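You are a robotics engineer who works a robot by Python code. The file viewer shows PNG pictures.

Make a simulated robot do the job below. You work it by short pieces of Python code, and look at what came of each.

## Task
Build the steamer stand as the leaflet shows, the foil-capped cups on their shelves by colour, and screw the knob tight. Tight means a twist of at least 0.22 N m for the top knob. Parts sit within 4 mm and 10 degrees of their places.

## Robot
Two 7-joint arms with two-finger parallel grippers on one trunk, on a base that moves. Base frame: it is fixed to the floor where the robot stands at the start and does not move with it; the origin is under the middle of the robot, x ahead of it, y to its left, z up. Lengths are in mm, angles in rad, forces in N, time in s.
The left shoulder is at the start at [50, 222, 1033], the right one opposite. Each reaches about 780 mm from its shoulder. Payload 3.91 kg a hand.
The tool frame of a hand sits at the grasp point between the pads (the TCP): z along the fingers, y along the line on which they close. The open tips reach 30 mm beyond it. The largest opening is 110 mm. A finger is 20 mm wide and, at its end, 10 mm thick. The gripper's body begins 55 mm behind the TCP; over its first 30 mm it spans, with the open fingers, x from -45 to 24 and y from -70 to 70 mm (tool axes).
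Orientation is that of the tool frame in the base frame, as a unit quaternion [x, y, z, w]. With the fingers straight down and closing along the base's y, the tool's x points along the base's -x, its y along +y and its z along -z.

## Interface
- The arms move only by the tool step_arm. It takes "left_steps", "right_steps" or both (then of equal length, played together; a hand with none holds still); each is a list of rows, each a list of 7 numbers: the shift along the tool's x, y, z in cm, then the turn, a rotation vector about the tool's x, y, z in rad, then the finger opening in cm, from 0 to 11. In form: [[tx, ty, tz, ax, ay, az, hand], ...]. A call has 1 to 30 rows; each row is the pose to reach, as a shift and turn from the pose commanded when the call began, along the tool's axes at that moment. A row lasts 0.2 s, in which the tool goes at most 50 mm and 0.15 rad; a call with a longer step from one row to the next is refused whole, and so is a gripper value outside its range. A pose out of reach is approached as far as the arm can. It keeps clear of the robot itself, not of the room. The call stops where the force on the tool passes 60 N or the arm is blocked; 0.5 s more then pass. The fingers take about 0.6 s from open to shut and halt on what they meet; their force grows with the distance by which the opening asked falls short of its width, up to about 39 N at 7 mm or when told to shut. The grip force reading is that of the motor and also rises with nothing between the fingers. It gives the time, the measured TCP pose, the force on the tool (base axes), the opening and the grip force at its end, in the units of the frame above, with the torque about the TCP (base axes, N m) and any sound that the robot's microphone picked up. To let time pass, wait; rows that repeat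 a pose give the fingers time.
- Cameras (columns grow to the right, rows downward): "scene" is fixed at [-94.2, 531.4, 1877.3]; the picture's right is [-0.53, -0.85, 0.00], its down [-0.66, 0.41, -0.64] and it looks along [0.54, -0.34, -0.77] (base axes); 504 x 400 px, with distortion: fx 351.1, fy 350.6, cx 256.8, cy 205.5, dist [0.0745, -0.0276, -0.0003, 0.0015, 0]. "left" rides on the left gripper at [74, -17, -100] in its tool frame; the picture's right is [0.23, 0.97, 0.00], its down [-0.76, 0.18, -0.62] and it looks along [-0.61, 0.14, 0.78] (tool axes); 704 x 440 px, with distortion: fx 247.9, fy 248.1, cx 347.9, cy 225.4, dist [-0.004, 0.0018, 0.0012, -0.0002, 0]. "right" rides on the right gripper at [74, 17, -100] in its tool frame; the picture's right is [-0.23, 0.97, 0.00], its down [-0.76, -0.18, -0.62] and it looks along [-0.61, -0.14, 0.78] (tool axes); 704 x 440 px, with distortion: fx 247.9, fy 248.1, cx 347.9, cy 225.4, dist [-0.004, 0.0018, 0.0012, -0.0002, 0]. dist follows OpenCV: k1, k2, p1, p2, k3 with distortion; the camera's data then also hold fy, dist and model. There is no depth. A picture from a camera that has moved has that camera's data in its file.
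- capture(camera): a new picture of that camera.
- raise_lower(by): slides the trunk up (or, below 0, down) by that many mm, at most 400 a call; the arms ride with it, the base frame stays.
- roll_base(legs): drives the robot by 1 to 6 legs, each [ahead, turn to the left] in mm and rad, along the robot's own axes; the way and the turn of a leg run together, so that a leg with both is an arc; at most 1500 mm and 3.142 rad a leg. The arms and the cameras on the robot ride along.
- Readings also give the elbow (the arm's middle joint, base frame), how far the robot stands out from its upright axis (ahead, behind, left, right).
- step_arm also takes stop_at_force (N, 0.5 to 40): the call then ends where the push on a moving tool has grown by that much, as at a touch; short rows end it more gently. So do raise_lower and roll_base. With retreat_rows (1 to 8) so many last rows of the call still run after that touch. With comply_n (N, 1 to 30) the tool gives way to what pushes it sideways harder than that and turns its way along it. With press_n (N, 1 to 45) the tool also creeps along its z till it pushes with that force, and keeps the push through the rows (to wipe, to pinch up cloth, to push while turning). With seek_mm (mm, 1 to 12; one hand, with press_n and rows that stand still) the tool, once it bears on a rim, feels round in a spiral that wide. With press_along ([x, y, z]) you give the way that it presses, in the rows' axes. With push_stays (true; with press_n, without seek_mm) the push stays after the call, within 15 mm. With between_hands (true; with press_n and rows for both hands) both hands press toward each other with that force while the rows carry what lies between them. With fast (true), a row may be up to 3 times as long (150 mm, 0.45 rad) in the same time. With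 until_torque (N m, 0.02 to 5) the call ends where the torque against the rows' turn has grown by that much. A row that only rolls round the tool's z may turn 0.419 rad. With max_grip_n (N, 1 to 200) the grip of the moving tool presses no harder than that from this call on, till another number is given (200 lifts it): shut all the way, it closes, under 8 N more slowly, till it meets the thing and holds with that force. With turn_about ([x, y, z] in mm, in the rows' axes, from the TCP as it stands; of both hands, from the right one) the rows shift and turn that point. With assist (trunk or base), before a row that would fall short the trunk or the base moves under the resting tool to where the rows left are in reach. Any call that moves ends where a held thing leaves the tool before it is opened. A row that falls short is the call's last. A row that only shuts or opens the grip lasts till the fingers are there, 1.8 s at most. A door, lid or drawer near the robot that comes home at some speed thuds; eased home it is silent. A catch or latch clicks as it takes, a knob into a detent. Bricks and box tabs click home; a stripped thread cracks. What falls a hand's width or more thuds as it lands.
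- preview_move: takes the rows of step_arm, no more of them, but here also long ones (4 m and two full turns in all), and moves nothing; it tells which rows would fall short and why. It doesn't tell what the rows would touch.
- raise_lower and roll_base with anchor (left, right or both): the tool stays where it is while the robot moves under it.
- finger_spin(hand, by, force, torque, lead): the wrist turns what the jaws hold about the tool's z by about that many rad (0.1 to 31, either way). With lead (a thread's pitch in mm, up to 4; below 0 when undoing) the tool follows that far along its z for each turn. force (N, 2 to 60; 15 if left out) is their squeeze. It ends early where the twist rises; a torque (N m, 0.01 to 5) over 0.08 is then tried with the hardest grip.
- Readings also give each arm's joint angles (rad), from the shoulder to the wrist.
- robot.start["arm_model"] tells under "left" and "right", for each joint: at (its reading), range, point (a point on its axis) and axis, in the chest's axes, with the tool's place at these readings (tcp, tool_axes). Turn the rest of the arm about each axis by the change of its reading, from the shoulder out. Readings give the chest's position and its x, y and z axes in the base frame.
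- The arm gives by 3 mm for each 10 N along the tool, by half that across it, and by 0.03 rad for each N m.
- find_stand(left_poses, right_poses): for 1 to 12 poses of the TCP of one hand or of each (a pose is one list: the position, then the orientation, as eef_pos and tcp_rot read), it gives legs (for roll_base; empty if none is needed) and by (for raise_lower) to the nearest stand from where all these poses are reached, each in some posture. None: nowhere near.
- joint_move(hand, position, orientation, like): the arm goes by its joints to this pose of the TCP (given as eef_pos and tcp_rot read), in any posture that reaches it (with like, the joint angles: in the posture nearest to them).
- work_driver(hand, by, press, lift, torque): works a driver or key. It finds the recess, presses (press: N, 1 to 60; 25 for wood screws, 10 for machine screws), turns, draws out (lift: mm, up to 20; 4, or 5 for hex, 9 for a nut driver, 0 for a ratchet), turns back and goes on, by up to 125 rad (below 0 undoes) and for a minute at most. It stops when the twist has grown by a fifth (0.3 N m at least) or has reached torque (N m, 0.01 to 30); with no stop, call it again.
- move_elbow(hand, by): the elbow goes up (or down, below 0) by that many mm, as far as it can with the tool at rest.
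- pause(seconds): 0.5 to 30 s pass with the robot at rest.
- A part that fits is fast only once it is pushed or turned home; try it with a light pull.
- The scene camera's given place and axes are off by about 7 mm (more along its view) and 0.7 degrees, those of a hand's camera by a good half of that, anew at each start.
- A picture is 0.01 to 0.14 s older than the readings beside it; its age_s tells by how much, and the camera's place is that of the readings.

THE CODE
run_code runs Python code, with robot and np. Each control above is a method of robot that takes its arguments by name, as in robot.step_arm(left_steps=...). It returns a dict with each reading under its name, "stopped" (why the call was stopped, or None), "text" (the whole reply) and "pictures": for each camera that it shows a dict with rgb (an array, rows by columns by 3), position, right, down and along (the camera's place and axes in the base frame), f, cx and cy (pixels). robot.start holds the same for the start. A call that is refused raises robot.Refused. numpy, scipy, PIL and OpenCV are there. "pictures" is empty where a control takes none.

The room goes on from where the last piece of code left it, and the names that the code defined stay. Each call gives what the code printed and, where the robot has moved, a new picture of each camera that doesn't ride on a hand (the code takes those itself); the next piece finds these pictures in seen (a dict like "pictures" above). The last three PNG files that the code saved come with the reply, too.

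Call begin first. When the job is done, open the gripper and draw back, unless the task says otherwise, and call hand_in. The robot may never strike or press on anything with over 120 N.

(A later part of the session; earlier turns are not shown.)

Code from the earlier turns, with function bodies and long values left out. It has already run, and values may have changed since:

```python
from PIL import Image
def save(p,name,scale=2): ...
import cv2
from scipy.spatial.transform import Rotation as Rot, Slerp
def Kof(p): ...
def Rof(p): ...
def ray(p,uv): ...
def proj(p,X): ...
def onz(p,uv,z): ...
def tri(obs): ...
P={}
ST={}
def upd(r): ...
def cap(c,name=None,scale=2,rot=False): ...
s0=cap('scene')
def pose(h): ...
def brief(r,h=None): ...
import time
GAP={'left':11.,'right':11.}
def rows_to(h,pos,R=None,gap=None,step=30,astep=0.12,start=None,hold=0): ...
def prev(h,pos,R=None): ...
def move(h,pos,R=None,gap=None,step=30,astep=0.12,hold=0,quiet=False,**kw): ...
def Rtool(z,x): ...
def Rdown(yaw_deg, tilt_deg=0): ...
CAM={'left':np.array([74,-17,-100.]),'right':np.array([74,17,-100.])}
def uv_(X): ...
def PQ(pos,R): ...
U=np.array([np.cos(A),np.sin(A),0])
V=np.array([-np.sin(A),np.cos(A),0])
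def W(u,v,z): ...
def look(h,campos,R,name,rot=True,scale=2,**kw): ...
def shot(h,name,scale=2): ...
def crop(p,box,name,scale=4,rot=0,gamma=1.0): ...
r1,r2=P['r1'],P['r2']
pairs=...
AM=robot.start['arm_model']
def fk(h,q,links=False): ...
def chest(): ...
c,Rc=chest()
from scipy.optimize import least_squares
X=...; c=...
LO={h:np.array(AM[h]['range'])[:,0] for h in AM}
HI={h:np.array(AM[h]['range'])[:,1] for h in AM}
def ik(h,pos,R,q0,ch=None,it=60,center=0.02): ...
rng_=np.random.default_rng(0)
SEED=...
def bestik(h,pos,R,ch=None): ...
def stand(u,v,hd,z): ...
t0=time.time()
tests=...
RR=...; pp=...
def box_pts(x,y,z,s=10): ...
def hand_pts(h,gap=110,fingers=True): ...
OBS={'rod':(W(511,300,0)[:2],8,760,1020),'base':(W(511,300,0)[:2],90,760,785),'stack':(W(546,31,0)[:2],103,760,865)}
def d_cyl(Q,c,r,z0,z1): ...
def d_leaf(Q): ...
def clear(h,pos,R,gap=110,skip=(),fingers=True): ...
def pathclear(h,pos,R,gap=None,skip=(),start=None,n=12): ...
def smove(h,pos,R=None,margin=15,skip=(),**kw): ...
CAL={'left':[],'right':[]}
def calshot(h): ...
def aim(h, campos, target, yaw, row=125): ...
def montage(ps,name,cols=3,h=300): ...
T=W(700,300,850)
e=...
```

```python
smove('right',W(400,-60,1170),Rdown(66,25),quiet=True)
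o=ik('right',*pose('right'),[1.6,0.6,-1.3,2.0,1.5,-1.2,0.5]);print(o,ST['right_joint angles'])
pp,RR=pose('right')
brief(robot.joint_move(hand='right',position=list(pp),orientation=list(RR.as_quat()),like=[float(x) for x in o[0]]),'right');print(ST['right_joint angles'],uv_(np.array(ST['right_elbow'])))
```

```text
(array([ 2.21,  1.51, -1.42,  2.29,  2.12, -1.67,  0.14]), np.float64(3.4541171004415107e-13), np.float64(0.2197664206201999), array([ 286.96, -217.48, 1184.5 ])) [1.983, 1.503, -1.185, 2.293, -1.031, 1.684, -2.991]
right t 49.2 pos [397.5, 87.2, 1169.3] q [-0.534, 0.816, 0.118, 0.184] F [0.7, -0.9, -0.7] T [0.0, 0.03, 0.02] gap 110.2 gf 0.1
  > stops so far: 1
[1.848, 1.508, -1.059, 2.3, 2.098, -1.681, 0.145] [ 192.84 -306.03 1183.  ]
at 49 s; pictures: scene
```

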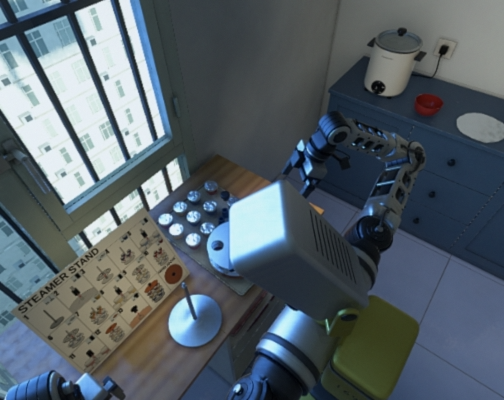

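```python
T=W(700,300,850)
for cu,cv_,cz,yaw in [(560,50,1120,81),(600,90,1080,101),(640,40,1020,111),(680,80,1150,131),(560,120,1000,71),(560,200,1140,41),(480,60,1130,21)]:
    cp=W(cu,cv_,cz);R=aim('right',cp,T,yaw)
    try:
        smove('right',cp-R.apply(CAM['right']),R,margin=25,quiet=True);calshot('right');print('ok',cu,cv_,cz,yaw,ST['right_joint angles'])
    except RuntimeError as e: print(cu,cv_,cz,yaw,e)
smove('right',W(480,-80,1120),Rdown(41,10),quiet=True)
T=W(700,430,860)
for cu,cv_,cz,yaw in [(480,560,1120,1),(520,640,1080,-29),(600,680,1060,-59),(450,480,1030,11),(520,430,1150,31),(480,380,1180,51),(560,520,1130,-9),(420,600,980,-9)]:
    cp=W(cu,cv_,cz);R=aim('left',cp,T,yaw)
    try:
        smove('left',cp-R.apply(CAM['left']),R,margin=25,quiet=True);calshot('left');print('ok',cu,cv_,cz,yaw,ST['left_joint angles'])
    except RuntimeError as e: print(cu,cv_,cz,yaw,e)
montage(CAL['right'][4:]+CAL['left'],'m',cols=3)
```

```text
ok 560 50 1120 81 [1.573, 0.614, -1.34, 1.618, 1.614, -1.283, -0.045]
ok 600 90 1080 101 [1.489, 0.415, -1.332, 1.405, 1.679, -1.285, -0.443]
ok 640 40 1020 111 [1.318, 0.49, -1.23, 1.264, 1.862, -1.23, -0.929]
ok 680 80 1150 131 [1.644, 0.178, -1.316, 0.911, 1.787, -1.693, -1.14]
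ok 560 120 1000 71 [1.36, 0.504, -1.449, 1.628, 1.208, -0.92, 0.284]
ok 560 200 1140 41 [1.651, 0.141, -1.417, 1.201, 1.449, -1.595, 0.695]
ok 480 60 1130 21 [1.611, 0.756, -1.396, 1.864, 1.477, -1.658, 1.086]
ok 480 560 1120 1 [-0.48, 2.068, 0.457, 1.901, -1.276, 0.916, -2.922]
520 640 1080 -29 left hand would fall short: row 1, 2 (row 1: joint 7 at its end (1 is at the shoulder); short by 14.0 mm and 0.192 rad; another posture of the arm reaches the last pose; with assist the robot looks for a place from which the rows are in reach)
600 680 1060 -59 left hand would fall short: row 1, 2, 3, 4 (row 1: joint 7 at its end (1 is at the shoulder); short by 12.0 mm and 0.192 rad; another posture of the arm reaches the last pose; with assist the robot looks for a place from which the rows are in reach)
ok 450 480 1030 11 [-0.635, 2.084, 0.408, 2.231, -2.128, 0.67, -1.95]
ok 520 430 1150 31 [-0.752, 2.423, 0.737, 1.731, -1.22, 1.145, -2.204]
ok 480 380 1180 51 [-0.628, 2.402, 0.801, 1.927, -1.218, 1.307, -1.7]
560 520 1130 -9 left hand would fall short: row 4 (row 4: joint 1, 7 at its end (1 is at the shoulder); short by 6.0 mm and 0.052 rad; another posture of the arm reaches the last pose; with assist the robot looks for a place from which the rows are in reach)
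ok 420 600 980 -9 [-0.215, 2.117, -0.44, 2.142, -1.824, -0.176, -2.759]
at 78 s; pictures: scene
```

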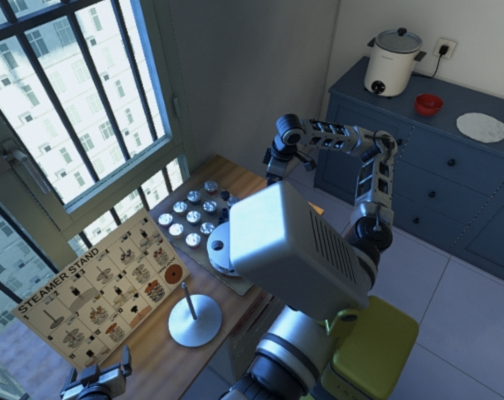

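View /workdir/runs/start0/m.png

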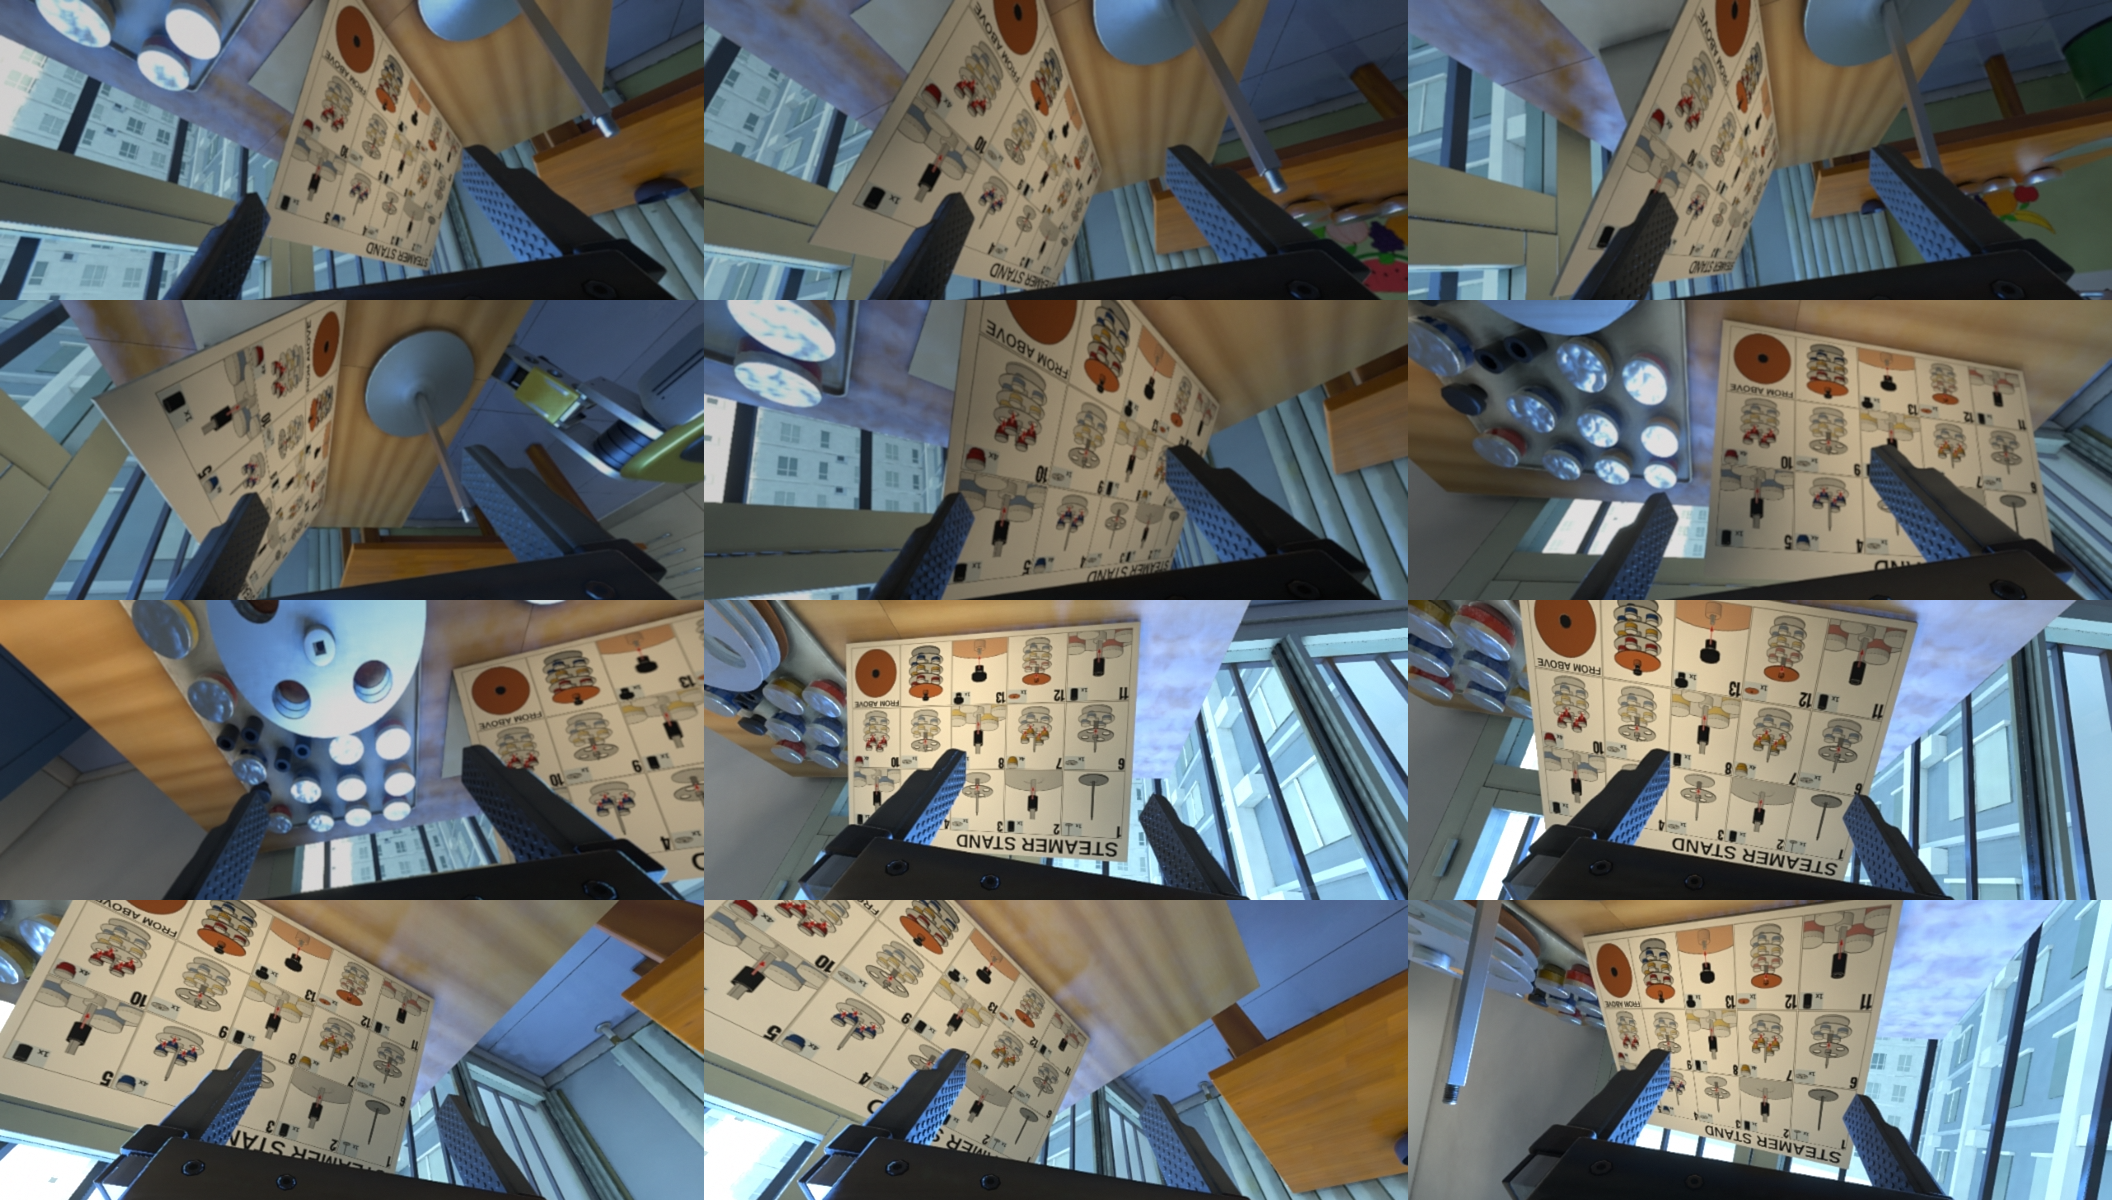

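```python
smove('left',W(420,650,1150),Rdown(11,20),quiet=True)
def allik(h,pos,R,n=30,ch=None):
    out=[]
    for i in range(n):
        o=ik(h,pos,R,LO[h]+(HI[h]-LO[h])*rng_.uniform(0.1,0.9,7),ch,it=50)
        if o[1]<2: out.append(o)
    return sorted(out,key=lambda o:-o[2])
for o in allik('left',W(450,600,1150),Rdown(-29,25))[:14]: print(o[0],round(o[2],2),uv_(o[3]))
print(ST['left_joint angles'])
```

```text
Traceback (most recent call last):
  File "code18", line 2, in <module>
    smove('left',W(420,650,1150),Rdown(11,20),quiet=True)
    ~~~~~^^^^^^^^^^^^^^^^^^^^^^^^^^^^^^^^^^^^^^^^^^^^^^^^
  File "code15", line 39, in smove
    if 'every row' not in t: raise RuntimeError(t)
                             ^^^^^^^^^^^^^^^^^^^^^
RuntimeError: left hand would fall short: row 2, 3 (row 2: joint 2, 5 at its end (1 is at the shoulder); short by 46.0 mm and 0.122 rad; another posture of the arm reaches the last pose; with assist the robot looks for a place from which the rows are in reach)
at 78 s; pictures: scene
```

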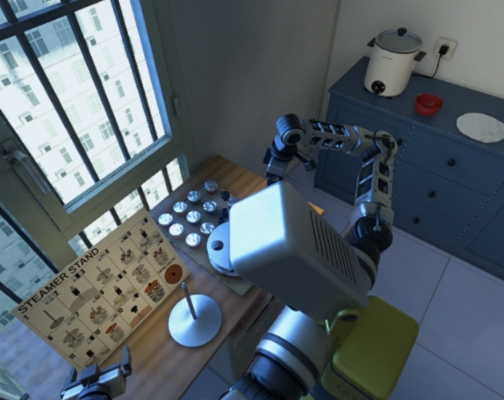

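```python
def allik(h,pos,R,n=30,ch=None):
    out=[]
    for i in range(n):
        o=ik(h,pos,R,LO[h]+(HI[h]-LO[h])*rng_.uniform(0.1,0.9,7),ch,it=50)
        if o[1]<2: out.append(o)
    return sorted(out,key=lambda o:-o[2])
for o in allik('left',W(450,600,1150),Rdown(-29,25))[:14]: print(o[0],round(o[2],2),uv_(o[3]))
print(ST['left_joint angles'],uv_(pose('left')[0]),pose('left')[1].apply([0,0,1]))
for tg in [(W(480,620,1120),None),(W(480,600,1120),Rdown(11,30)),(W(450,560,1130),Rdown(21,30))]:
    print(prev('left',*tg))
```

```text
[ 0.78  1.83 -0.36  1.95  2.15 -1.53 -0.54] 0.48 [ 134.29  723.83 1223.32]
[ 0.78  1.83 -0.36  1.95  2.15 -1.53 -0.54] 0.48 [ 134.41  723.91 1223.04]
[ 0.43  2.26 -0.37  1.95 -0.61  1.18  2.27] 0.3 [ 110.05  668.13 1336.52]
[ 0.43  2.26 -0.37  1.95 -0.61  1.18  2.27] 0.3 [ 110.05  668.12 1336.53]
[ 0.43  2.26 -0.37  1.95 -0.61  1.18  2.27] 0.3 [ 110.05  668.12 1336.53]
[ 0.43  2.26 -0.37  1.95 -0.61  1.18  2.27] 0.3 [ 110.05  668.12 1336.53]
[-0.67  1.5   1.3   1.95 -1.17  1.78  2.74] 0.23 [ 173.2   732.27 1155.89]
[-0.67  1.5   1.3   1.95 -1.17  1.78  2.74] 0.23 [ 173.2   732.27 1155.89]
[-0.67  1.5   1.3   1.95 -1.17  1.78  2.74] 0.23 [ 173.2   732.27 1155.89]
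[-0.67  1.5   1.3   1.95 -1.17  1.78  2.74] 0.23 [ 173.2   732.27 1155.89]
[-0.67  1.5   1.3   1.95 -1.17  1.78  2.74] 0.23 [ 173.2   732.27 1155.89]
[-0.59  1.5   1.23  1.95  1.97 -1.78 -0.4 ] 0.22 [ 174.11  732.23 1154.56]
[-0.59  1.5   1.23  1.95  1.97 -1.78 -0.4 ] 0.22 [ 174.11  732.23 1154.56]
[-0.59  1.5   1.23  1.95  1.97 -1.78 -0.4 ] 0.22 [ 174.11  732.23 1154.56]
[-0.215, 2.117, -0.44, 2.142, -1.824, -0.176, -2.759] [536.95 553.86 974.9 ] [ 0.78 -0.12 -0.62]
every row is in reach
left hand would fall short: row 2 (row 2: joint 2, 5 at its end (1 is at the shoulder); short by 64.0 mm and 0.192 rad; another posture of the arm reaches the last pose; with assist the robot looks for a place from which the rows are in reach)
left hand would fall short: row 2, 3 (row 2: joint 2 at its end (1 is at the shoulder); short by 28.0 mm and 0.105 rad; another posture of the arm reaches the last pose; with assist the robot looks for a place from which the rows are in reach)
at 78 s; pictures: scene
```

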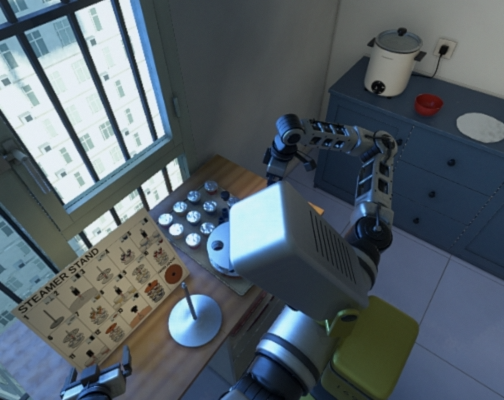

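```python
smove('left',W(480,620,1170),quiet=True)
pp,RR=W(450,600,1180),Rdown(-29,25)
o=ik('left',pp,RR,[0.78,1.83,-0.36,1.95,2.15,-1.53,-0.54]);print(o)
brief(robot.joint_move(hand='left',position=list(pp),orientation=list(RR.as_quat()),like=[float(x) for x in o[0]]),'left');print(ST['left_joint angles'],uv_(np.array(ST['left_elbow'])))
T=W(700,430,860)
for cu,cv_,cz,yaw in [(500,640,1150,-29),(580,680,1100,-59),(640,690,1120,-79),(520,620,1040,-39),(540,520,1130,-14),(450,520,1120,11)]:
    cp=W(cu,cv_,cz);R=aim('left',cp,T,yaw)
    try:
        smove('left',cp-R.apply(CAM['left']),R,margin=25,quiet=True);calshot('left');print('ok',cu,cv_,cz,yaw,ST['left_joint angles'],uv_(np.array(ST['left_elbow'])))
    except RuntimeError as e: print(cu,cv_,cz,yaw,e)
montage(CAL['left'][5:],'m',cols=2)
```

```text
(array([ 0.62,  1.86, -0.15,  1.89,  2.2 , -1.57, -0.54]), np.float64(3.3602828752515015e-13), np.float64(0.43736364536545036), array([-128.8 ,  722.47, 1240.63]))
left t 87.2 pos [205.2, 721.7, 1180.5] q [0.243, 0.945, -0.054, 0.211] F [0.2, -0.5, -0.2] T [0.0, -0.02, -0.01] gap 109.9 gf 0.0
  > stops so far: 1
[0.641, 1.829, -0.145, 1.89, 2.185, -1.593, -0.515] [ 143.45  724.19 1232.8 ]
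ok 500 640 1150 -29 [-0.433, 2.059, 0.4, 1.655, 2.314, -1.073, -0.702] [ 246.88  693.38 1288.2 ]
ok 580 680 1100 -59 [-0.887, 2.135, 0.668, 1.285, 2.588, -1.279, -1.447] [ 307.65  677.55 1256.3 ]
ok 640 690 1120 -79 [-1.063, 2.339, 0.761, 0.915, 2.62, -1.592, -1.817] [ 362.98  638.1  1254.8 ]
ok 520 620 1040 -39 [-0.768, 1.962, 0.517, 1.71, 2.442, -0.782, -1.042] [ 267.09  705.01 1241.9 ]
ok 540 520 1130 -14 [-0.682, 2.466, 0.475, 1.635, 2.313, -0.878, -0.194] [ 331.38  611.57 1336.5 ]
ok 450 520 1120 11 [-0.295, 2.292, 0.19, 2.054, 1.909, -0.717, 0.51] [ 246.48  656.05 1347.4 ]
at 98 s; pictures: scene, m.png
```

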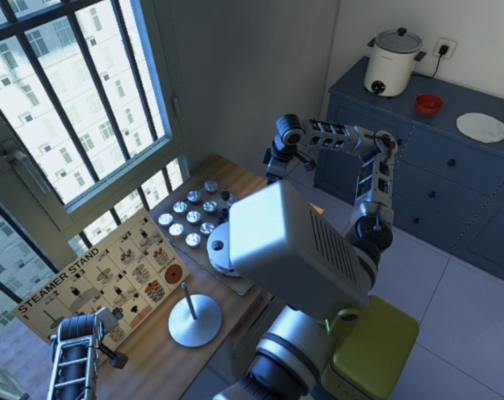

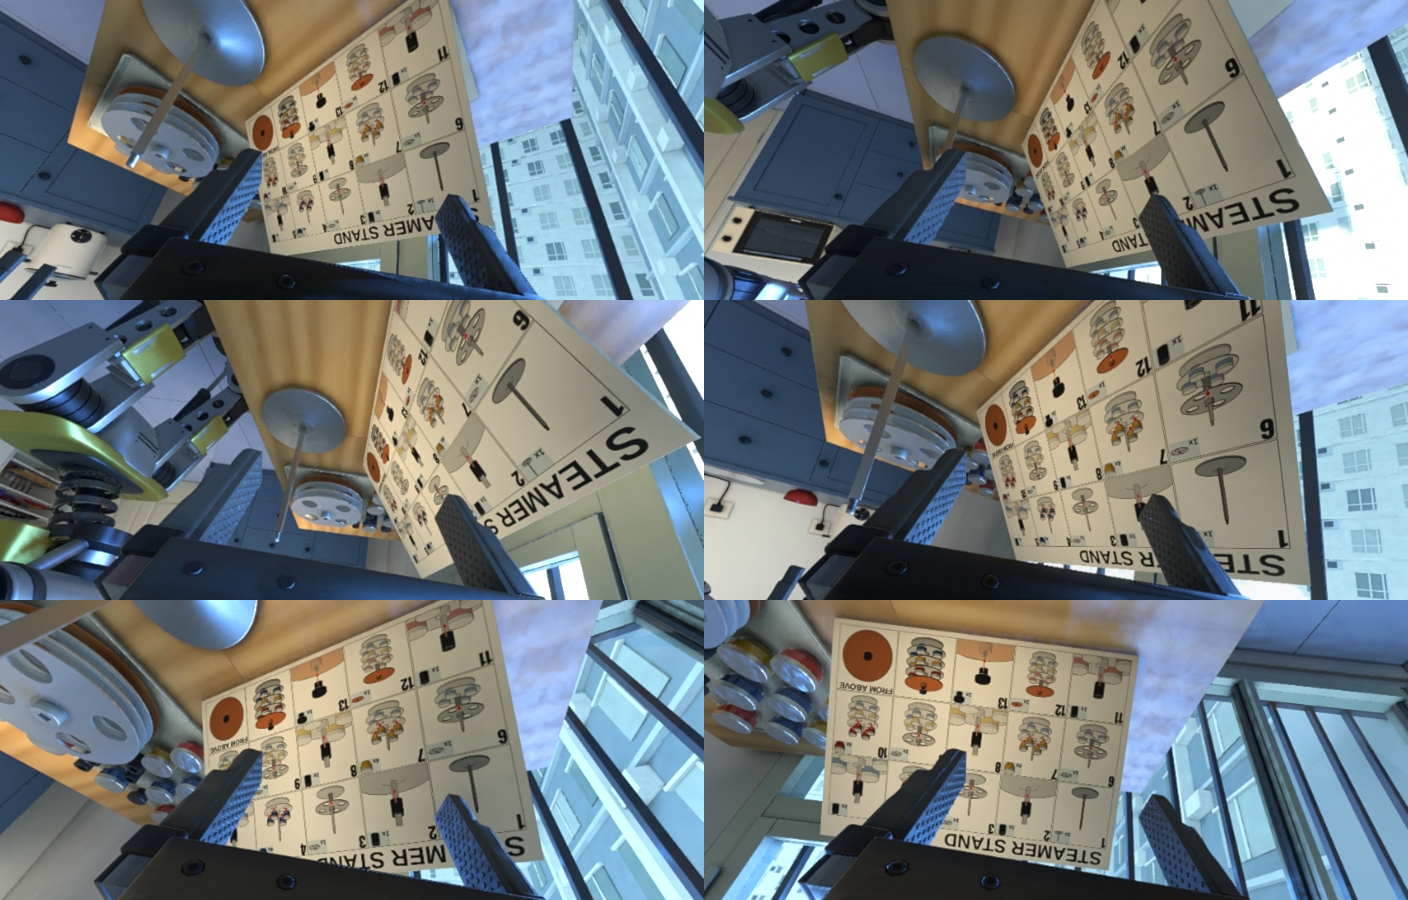

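```python
pl=CAL['left'][10]
obj=np.array([[0,0,0],[420,0,0],[420,297,0],[0,297,0.]])
img=np.array([[433,55],[131,19],[117,236],[416,273.]])
ok,rv,tv=cv2.solvePnP(obj,img,Kof(pl),pl['dist'],flags=cv2.SOLVEPNP_IPPE)
print(cv2.projectPoints(obj,rv,tv,Kof(pl),pl['dist'])[0].reshape(-1,2)-img)
RL=Rof(pl)@cv2.Rodrigues(rv)[0];tL=Rof(pl)@tv.ravel()+pl['position']
print([uv_(RL@o+tL) for o in obj])
MASK={}
def mk(polys):
    m=np.full((440,704),255,np.uint8)
    for q in polys: cv2.fillPoly(m,[np.array(q,np.int32)],0)
    return cv2.erode(m,np.ones((9,9),np.uint8))
MASK['left']=mk([[(0,440),(90,280),(140,222),(208,168),(250,145),(265,150),(265,190),(238,245),(462,287),(432,215),(448,192),(492,226),(552,298),(704,440)]])
MASK['right']=mk([[(40,440),(140,303),(205,230),(245,190),(260,190),(273,218),(243,302),(515,261),(460,180),(460,145),(490,144),(530,166),(630,238),(704,290),(704,440)]])
def rect(p,RL,tL,s=1.0):
    xs,ys=np.meshgrid(np.arange(0,420,1/s),np.arange(0,297,1/s))
    X=np.c_[xs.ravel(),ys.ravel(),0*xs.ravel()]@RL.T+tL
    q=proj(p,X).astype(np.float32).reshape(*xs.shape,2)
    g=cv2.cvtColor(p['rgb'],cv2.COLOR_RGB2GRAY)
    return cv2.remap(g,q,None,cv2.INTER_CUBIC),cv2.remap(MASK[p['hand']],q,None,cv2.INTER_NEAREST)
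ALL=CAL['left']+CAL['right']
rs=[rect(p,RL,tL) for p in ALL]
ims=[np.where(m>0,g,0)[::-1] for g,m in rs]
while len(ims)%4: ims.append(ims[0]*0)
Image.fromarray(np.vstack([np.hstack(ims[i:i+4]) for i in range(0,len(ims),4)])).save('m.png')
```

```text
[[ 8.22  3.85]
 [-8.64 -3.99]
 [ 7.67  3.53]
 [-7.38 -3.45]]
[array([648.56, 614.46, 759.99]), array([626.74, 195.12, 768.28]), array([ 793.83,  191.27, 1013.79]), array([ 815.65,  610.61, 1005.49])]
at 98 s; pictures: m.png
```

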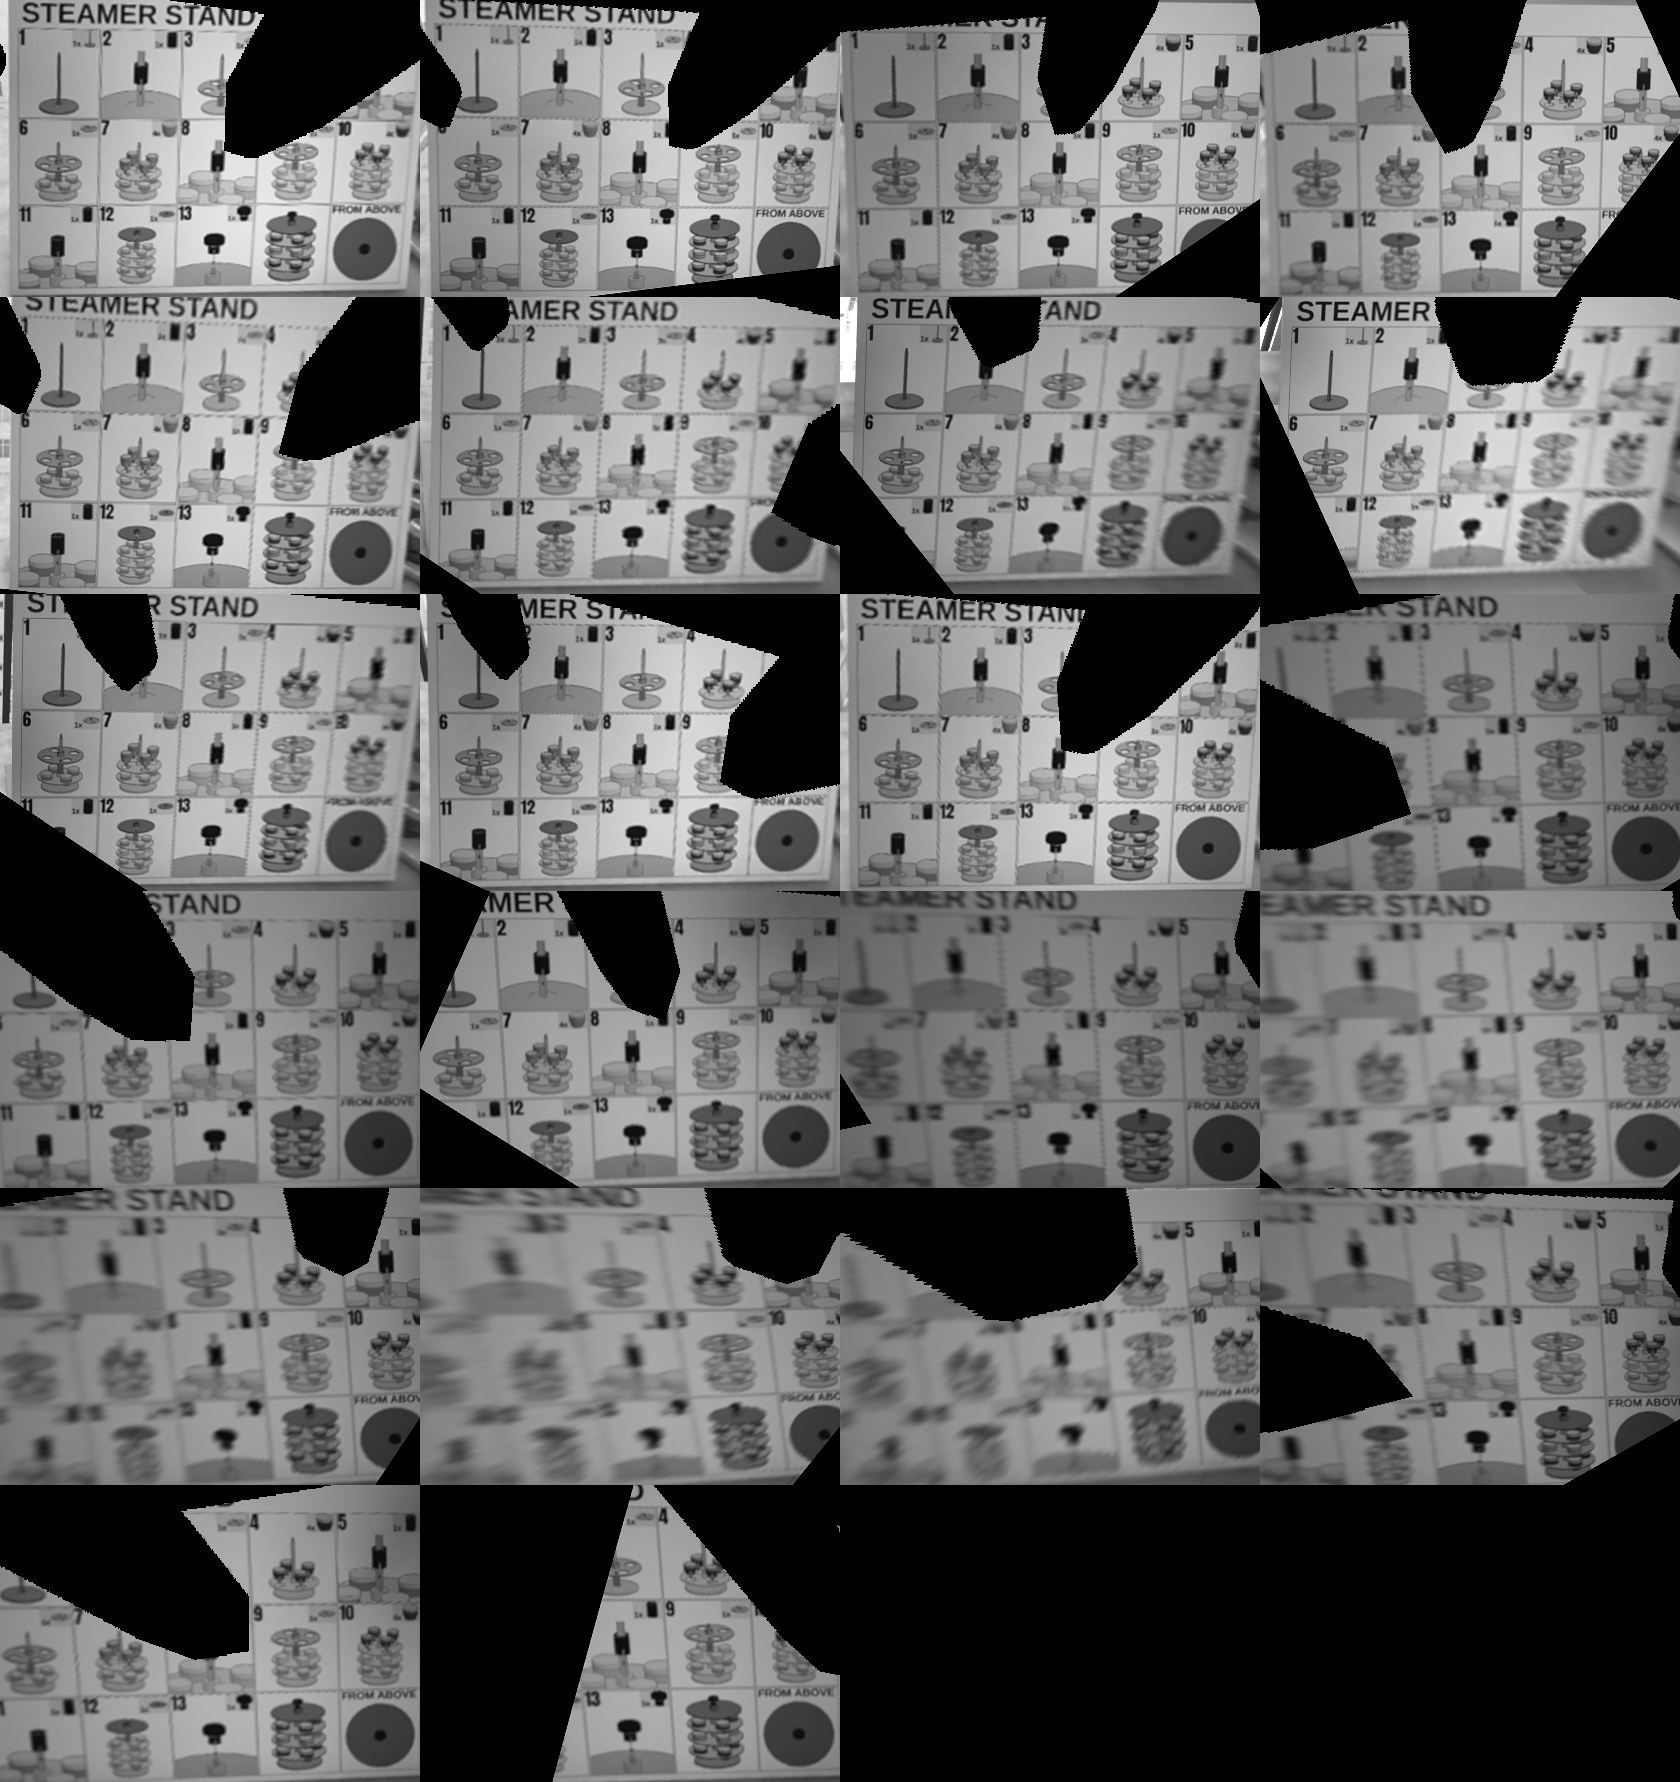

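```python
MOUNT={'left':np.zeros(6),'right':np.zeros(6)}  # in camera frame: rotvec, shift
def corr(p,m=None,h=None):
    h=h or p['hand'];m=MOUNT[h] if m is None else m
    R0=Rof(p);uu,ss,vv=np.linalg.svd(R0);R0=uu@vv
    R1=R0@Rot.from_rotvec(m[:3]).as_matrix()
    q=dict(p);q['position']=p['position']+R0@m[3:];q['right'],q['down'],q['along']=R1.T;q['raw']=p
    return q
def hp(g): 
    g=np.log(g.astype(np.float32)+10);return cv2.GaussianBlur(g,(0,0),1.0)
def match_all(RL,tL,S,Wd,minc):
    cs=[corr(p) for p in ALL];rs=[rect(p,RL,tL) for p in cs];gs=[hp(g) for g,m in rs]
    obs=[];pts=[]
    for ref in [10,2,9]:
        mm=cv2.erode(rs[ref][1],np.ones((2*Wd+1,2*Wd+1),np.uint8));mm[:Wd+S+2]=0;mm[-Wd-S-2:]=0;mm[:,:Wd+S+2]=0;mm[:,-Wd-S-2:]=0
        for (x,y) in pts: cv2.circle(mm,(int(x),int(y)),18,0,-1)
        f=cv2.goodFeaturesToTrack(cv2.GaussianBlur(gs[ref],(0,0),2),80,0.05,20,mask=mm,blockSize=11)
        if f is None: continue
        for x,y in f.reshape(-1,2).astype(int):
            T=gs[ref][y-Wd:y+Wd+1,x-Wd:x+Wd+1];oo=[]
            for i in range(len(ALL)):
                res=cv2.matchTemplate(gs[i][y-Wd-S:y+Wd+S+1,x-Wd-S:x+Wd+S+1],T,cv2.TM_CCOEFF_NORMED)
                _,mx,_,(a,b)=cv2.minMaxLoc(res)
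                if mx<minc or a in (0,2*S) or b in (0,2*S): continue
                xx,yy=x+a-S,y+b-S
                if rs[i][1][yy-Wd:yy+Wd+1,xx-Wd:xx+Wd+1].min()==0: continue
                n=res[b-1:b+2,a-1:a+2];gx=(n[1,2]-n[1,0])/2;gy=(n[2,1]-n[0,1])/2
                H=np.array([[n[1,2]-2*n[1,1]+n[1,0],(n[2,2]-n[2,0]-n[0,2]+n[0,0])/4],[0,n[2,1]-2*n[1,1]+n[0,1]]]);H[1,0]=H[0,1]
                try:d=-np.linalg.solve(H,[gx,gy])
                except: continue
                if np.abs(d).max()>1: continue
                oo.append((i,proj(cs[i],RL@np.array([xx+d[0],yy+d[1],0])+tL)[0]))
            if len(oo)>=4:
                for i,uv in oo: obs.append((len(pts),i,*uv))
                pts.append((x,y))
    return np.array(pts,float),np.array(obs)
def fproj(p,X):
    Xc=(X-p['position'])@Rof(p);x=Xc[:,0]/Xc[:,2];y=Xc[:,1]/Xc[:,2];k1,k2,p1,p2,k3=p['dist'];r2=x*x+y*y;f=1+k1*r2+k2*r2*r2
    return np.c_[(x*f+2*p1*x*y+p2*(r2+2*x*x))*p['f']+p['cx'],(y*f+p1*(r2+2*y*y)+2*p2*x*y)*p['fy']+p['cy']]
def BA(pts,obs,RL,tL,perview=False):
    pi=obs[:,0].astype(int);vi=obs[:,1].astype(int);n=len(ALL)
    def unpack(x):
        R=RL@Rot.from_rotvec([x[12],x[13],0]).as_matrix();t=tL+RL[:,2]*x[14]
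        return R,t,x[15:15+2*len(pts)].reshape(-1,2)
    def f(x):
        R,t,q=unpack(x);X=np.c_[q,0*q[:,0]]@R.T+t;r=np.zeros((len(obs),2))
        for i,p in enumerate(ALL):
            m=x[:6] if p['hand']=='left' else x[6:12]
            if perview: m=m+x[15+2*len(pts)+6*i:][:6]
            s=vi==i
            if s.any(): r[s]=fproj(corr(p,m),X[pi[s]])-obs[s,2:]
        pr=[x[:12]/np.tile([.01,.01,.01,5,5,5],2)*0.3]
        if perview: pr.append(x[15+2*len(pts):]/np.tile([.0007]*3+[.3]*3,n)*0.3)
        return np.r_[r.ravel(),np.concatenate(pr)]
    x0=np.r_[MOUNT['left'],MOUNT['right'],0,0,0,pts.ravel(),np.zeros(6*n if perview else 0)]
    s=least_squares(f,x0,loss='soft_l1',f_scale=0.5,x_scale='jac',max_nfev=25)
    r=s.fun[:2*len(obs)].reshape(-1,2)
    R,t,q=unpack(s.x)
    return s,R,t,r,vi
t0=time.time()
for S,Wd,mc in [(18,18,0.8),(6,14,0.85),(3,12,0.88)]:
    pts,obs=match_all(RL,tL,S,Wd,mc)
    s,RL,tL,r,vi=BA(pts,obs,RL,tL)
    MOUNT['left']=s.x[:6].copy();MOUNT['right']=s.x[6:12].copy()
    print(len(pts),len(obs),'med',np.median(np.linalg.norm(r,axis=1)),np.degrees(s.x[:3]),s.x[3:6],np.degrees(s.x[6:9]),s.x[9:12],time.time()-t0)
for i in range(len(ALL)): print(i,(vi==i).sum(),np.median(r[vi==i],axis=0) if (vi==i).any() else '',r[vi==i].std(axis=0) if (vi==i).any() else '')
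```

```text
48 731 med 0.5303269263207506 [ 0.16  0.04 -0.59] [-4.33  1.52 -0.58] [-0.18 -0.41 -0.2 ] [-3.78 -2.48 11.69] 12.260457754135132
62 1016 med 0.5305871183730801 [ 0.05  0.04 -0.62] [-4.25  0.75 -0.91] [-0.12 -0.42 -0.24] [-3.59 -2.2  11.93] 23.78722310066223
77 1120 med 0.4868446610575763 [-0.03 -0.03 -0.67] [-3.67  0.29 -0.82] [-0.12 -0.41 -0.24] [-3.5  -2.07 11.86] 37.75053286552429
0 41 [-0.27 -0.68] [0.21 0.26]
1 60 [0.43 0.08] [0.14 0.23]
2 50 [-0.04 -0.65] [0.12 0.26]
3 55 [0.06 0.1 ] [0.15 0.13]
4 63 [ 0.02 -0.16] [0.19 0.17]
5 35 [ 0.01 -0.7 ] [0.14 0.11]
6 66 [-0.46  0.12] [0.43 0.13]
7 54 [ 0.35 -0.68] [0.12 0.45]
8 65 [-0.43  0.59] [0.25 0.18]
9 55 [0.54 0.33] [0.19 0.18]
10 55 [-0.13  1.13] [0.1 0.1]
11 48 [0.73 0.47] [0.12 0.16]
12 61 [-0.27  0.24] [0.11 0.16]
13 60 [0.02 0.24] [0.23 0.17]
14 54 [ 0.11 -0.34] [0.1 0.1]
15 61 [0.25 0.08] [0.11 0.16]
16 54 [-0.01 -0.12] [0.15 0.16]
17 38 [-0.    0.53] [0.12 0.28]
18 41 [-0.32 -0.01] [0.14 0.31]
19 44 [-0.08 -0.68] [0.11 0.19]
20 33 [-0.17 -0.76] [0.12 0.11]
21 27 [-0.01 -0.16] [0.19 0.16]
at 98 s; pictures: none, as the robot has not moved
```

```python
for h in ['left','right']:
    a=np.array([np.r_[p['tcp'][1].inv().apply(p['position']-p['tcp'][0]),np.degrees((p['tcp'][1].inv()*Rot.from_matrix(Rof(p))).as_rotvec())] for p in CAL[h]])
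    print(h,a.mean(0),a.std(0))
s,RL2,tL2,r,vi=BA(pts,obs,RL,tL,perview=True)
print('med',np.median(np.linalg.norm(r,axis=1)),np.degrees(s.x[:3]),s.x[3:6],np.degrees(s.x[6:9]),s.x[9:12])
pv=s.x[15+2*len(pts):].reshape(-1,6);pv[:,:3]=np.degrees(pv[:,:3]);print(pv)
```

```text
left [  73.4   -17.75 -100.76  -32.54  -25.78   73.76] [0.45 0.8  0.75 0.09 0.09 0.07]
right [  73.45   16.61 -101.25  -27.4   -34.57   98.69] [0.66 0.77 0.73 0.08 0.09 0.1 ]
med 0.0771437928042902 [-0.03  0.13 -0.61] [-4.84  0.38 -1.37] [ 0.04 -0.48 -0.21] [-3.28 -1.16 11.9 ]
[[ 0.06 -0.04  0.05  0.   -0.04 -0.89]
 [-0.01  0.03  0.04  0.37  0.11 -0.03]
 [ 0.01 -0.04  0.08 -0.09 -0.62  0.12]
 [ 0.01  0.02 -0.05  0.04  0.18 -0.12]
 [ 0.    0.04 -0.12  0.11 -0.21  0.08]
 [ 0.06 -0.    0.   -0.16 -0.53  0.18]
 [-0.03 -0.04 -0.01 -0.45  0.    0.36]
 [ 0.02  0.02  0.    0.04 -0.36 -0.81]
 [-0.04 -0.01  0.01 -0.42  0.62  0.15]
 [-0.02  0.04  0.01  0.51  0.15  0.87]
 [-0.06 -0.01 -0.05  0.03  1.43 -0.27]
 [-0.03  0.04  0.07  0.53  0.38  0.07]
 [-0.02 -0.03  0.02 -0.33  0.25  0.06]
 [-0.   -0.    0.02 -0.14  0.25  0.17]
 [ 0.01  0.    0.    0.13 -0.29  0.02]
 [-0.03  0.03  0.01  0.21  0.01  0.16]
 [ 0.    0.03 -0.01 -0.17 -0.04 -0.17]
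 [-0.03  0.01 -0.01  0.04  0.54 -0.19]
 [ 0.   -0.01 -0.   -0.12  0.27 -0.44]
 [ 0.02 -0.01 -0.04 -0.08 -0.77  0.18]
 [ 0.06 -0.02 -0.05 -0.32 -0.46 -0.14]
 [ 0.01 -0.03 -0.    0.38 -0.4   0.22]]
at 98 s; pictures: none, as the robot has not moved
```

```python
MOUNT['left']=s.x[:6].copy();MOUNT['right']=s.x[6:12].copy();RL,tL=RL2,tL2
CT={}
for h in ['left','right']:
    CT[h]=(np.array([73.5,17.2*(1 if h=='right' else -1),-100.8]),Rot.from_matrix([p['tcp'][1].inv().as_matrix()@Rof(p) for p in CAL[h]]).mean())
def shot(h,name=None,scale=2,show=True):
    p=cap(h);p['hand']=h
    if h!='scene':
        t,R=pose(h);ct,cR=CT[h]
        Rc=Rot.from_matrix([Rof(p),(R*cR).as_matrix()]).mean();pc=(p['position']+t+R.apply(ct))/2
        if np.linalg.norm(pc-p['position'])<2.5:
            p['position']=pc;p['right'],p['down'],p['along']=Rc.as_matrix().T
        Rt=Rot.from_matrix(Rof(p))*cR.inv();p['tcp']=(p['position']-Rt.apply(ct),Rt)
        p=corr(p)
    if name:
        P[name]=p
        if show: Image.fromarray(p['rgb']).resize((p['rgb'].shape[1]*scale,p['rgb'].shape[0]*scale),Image.LANCZOS).save(name+'.png')
    return p
def zoom(p,X,half=30,scale=10,marks=(),gamma=1.0,lines=()):
    c=np.round(proj(p,X)[0] if len(X)==3 else X).astype(int);x0,y0=c-half
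    a=cv2.copyMakeBorder(p['rgb'],300,300,300,300,cv2.BORDER_CONSTANT)[y0+300:y0+300+2*half,x0+300:x0+300+2*half]
    if gamma!=1: a=(255*(a/255.)**gamma).astype(np.uint8)
    a=cv2.resize(a,None,fx=scale,fy=scale,interpolation=cv2.INTER_CUBIC).copy()
    tr=lambda q:((q-[x0,y0]+0.5)*scale-0.5)
    for M in marks:
        for q in tr(proj(p,M)): cv2.circle(a,(int(round(q[0])),int(round(q[1]))),2,(255,0,0),-1)
    for M in lines:
        cv2.polylines(a,[np.round(tr(proj(p,M))*16).astype(np.int32)],False,(0,255,0),1,cv2.LINE_AA,4)
    cv2.putText(a,f'{x0},{y0} x{scale}',(3,14),0,0.5,(255,255,0),1)
    return a
def grid(ims,name,cols=3):
    ims=list(ims)
    while len(ims)%cols: ims.append(np.zeros_like(ims[0]))
    Image.fromarray(np.vstack([np.hstack(ims[i:i+cols]) for i in range(0,len(ims),cols)])).save(name+'.png')
cl=[corr(p) for p in CAL['left']];cr=[corr(p) for p in CAL['right']]
X,e=tri([(cr[4],(611,133)),(cr[5],(1279-704,189)),(cr[7],(468,519-300)),(cl[4],(1450-1408,1101-900)),(cl[5],(132,165)),(cl[7],(277,542-300)),(cl[8],(852-704,513-300))]);print(uv_(X),e)
TOP=X
for i,(cu,cv_,cz,yaw) in enumerate([(430,370,1130,-19),(470,390,1060,-49),(500,340,1170,-19)]):
    cp=W(cu,cv_,cz);R=aim('left',cp,TOP,yaw,row=110)
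    try:
        smove('left',cp-R.apply(CAM['left']),R,margin=12,quiet=True);upd(robot.pause(seconds=0.5));shot('left',f'rod{i}',show=False);print('ok',ST['left_joint angles'])
    except RuntimeError as e: print(cu,cv_,cz,yaw,e)
grid([zoom(P[k],TOP,45,7) for k in P if k.startswith('rod')],'m')
```

```text
[ 512.51  291.22 1007.37] [1.1, 0.6, 0.9, 1.0, 1.6, 2.4, 1.2]
ok [-0.73, 2.435, 0.915, 2.164, 1.768, -0.813, 0.641]
ok [-1.026, 2.231, 0.983, 2.164, 1.948, -0.415, -0.216]
500 340 1170 -19 left hand would fall short: row 4 (row 4: joint 1, 2 at its end (1 is at the shoulder); short by 9.0 mm and 0.175 rad; another posture of the arm reaches the last pose; with assist the robot looks for a place from which the rows are in reach)
at 103 s; pictures: scene, m.png
```

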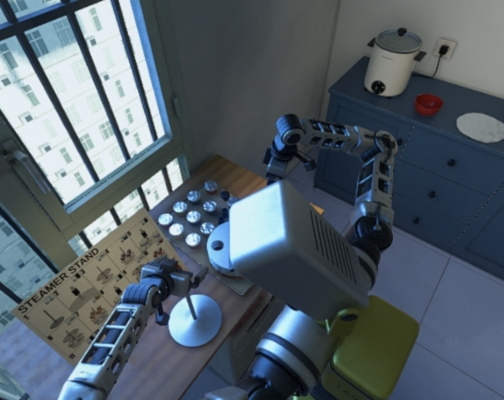

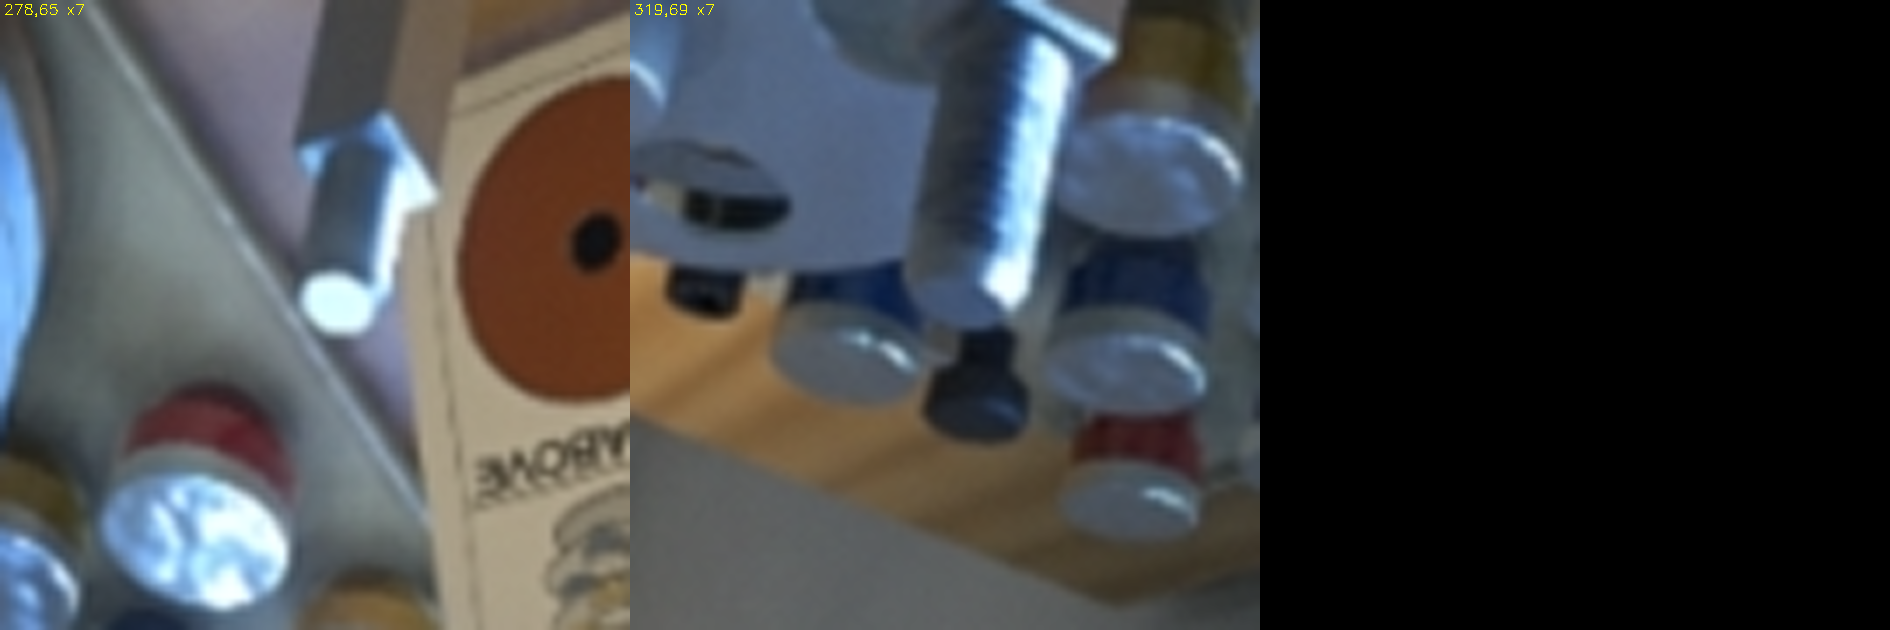

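```python
def zp(o,s,xy): return np.array(o)+(np.array(xy,float)+0.5)/s-0.5
a,b=P['rod0'],P['rod1']
X,e=tri([(a,zp((278,65),7,(337,302))),(b,zp((319,69),7,(955-630,303)))]);print('top',uv_(X),e)
X,e=tri([(a,zp((278,65),7,(337,302))),(b,zp((319,69),7,(955-630,303))),(cr[4],(611,133)),(cr[5],(1279-704,189))]);print('top',uv_(X),e)
X2,e=tri([(a,zp((278,65),7,(438,193))),(b,zp((319,69),7,(1115-630,50)))]);print('corner',uv_(X2),e)
cs=[onz(a,zp((278,65),7,q),X2[2]) for q in [(297,150),(385,115),(438,193)]]
for c in cs: print(uv_(c))
for i in (0,1):
    d=uv_(cs[i+1]-cs[i]);print(np.linalg.norm(d),np.degrees(np.arctan2(d[1],d[0])))
def circ(c,r,n=48,R=None):
    t=np.linspace(0,2*np.pi,n+1);Q=np.c_[r*np.cos(t),r*np.sin(t),0*t]
    return np.array(c)+(Q if R is None else R.apply(Q))
def sq(c,s,phi):
    t=np.radians(21+phi+45+90*np.arange(5));return np.array(c)+np.c_[np.cos(t),np.sin(t),0*t]*s/np.sqrt(2)
def rodlines(u,v,zs,zt,s,phi,z0=785):
    S=sq(W(u,v,zs),s,phi)
    return [S,circ(W(u,v,zt),3),circ(W(u,v,zt-1.2),4)]+[np.array([q,[q[0],q[1],z0]]) for q in S[:4]]
u,v,zt=uv_(X)
L=rodlines(u,v,X2[2],zt,10,0)
grid([zoom(p,TOP-[0,0,10],45,7,lines=L) for p in [a,b,cr[4],cr[5],cl[4],cl[8]]],'m')
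```

```text
top [ 511.69  293.66 1007.51] [0.1, 0.1]
top [ 511.58  293.43 1007.33] [0.3, 0.2, 0.2, 0.3]
corner [516.44 298.86 990.95] [0.1, 0.1]
[507.59 289.16 990.95]
[507.84 298.27 990.95]
[516.34 298.86 990.95]
9.115917082580102 88.38130344906958
8.51184181977388 3.9876566433464604
at 103 s; pictures: m.png
```

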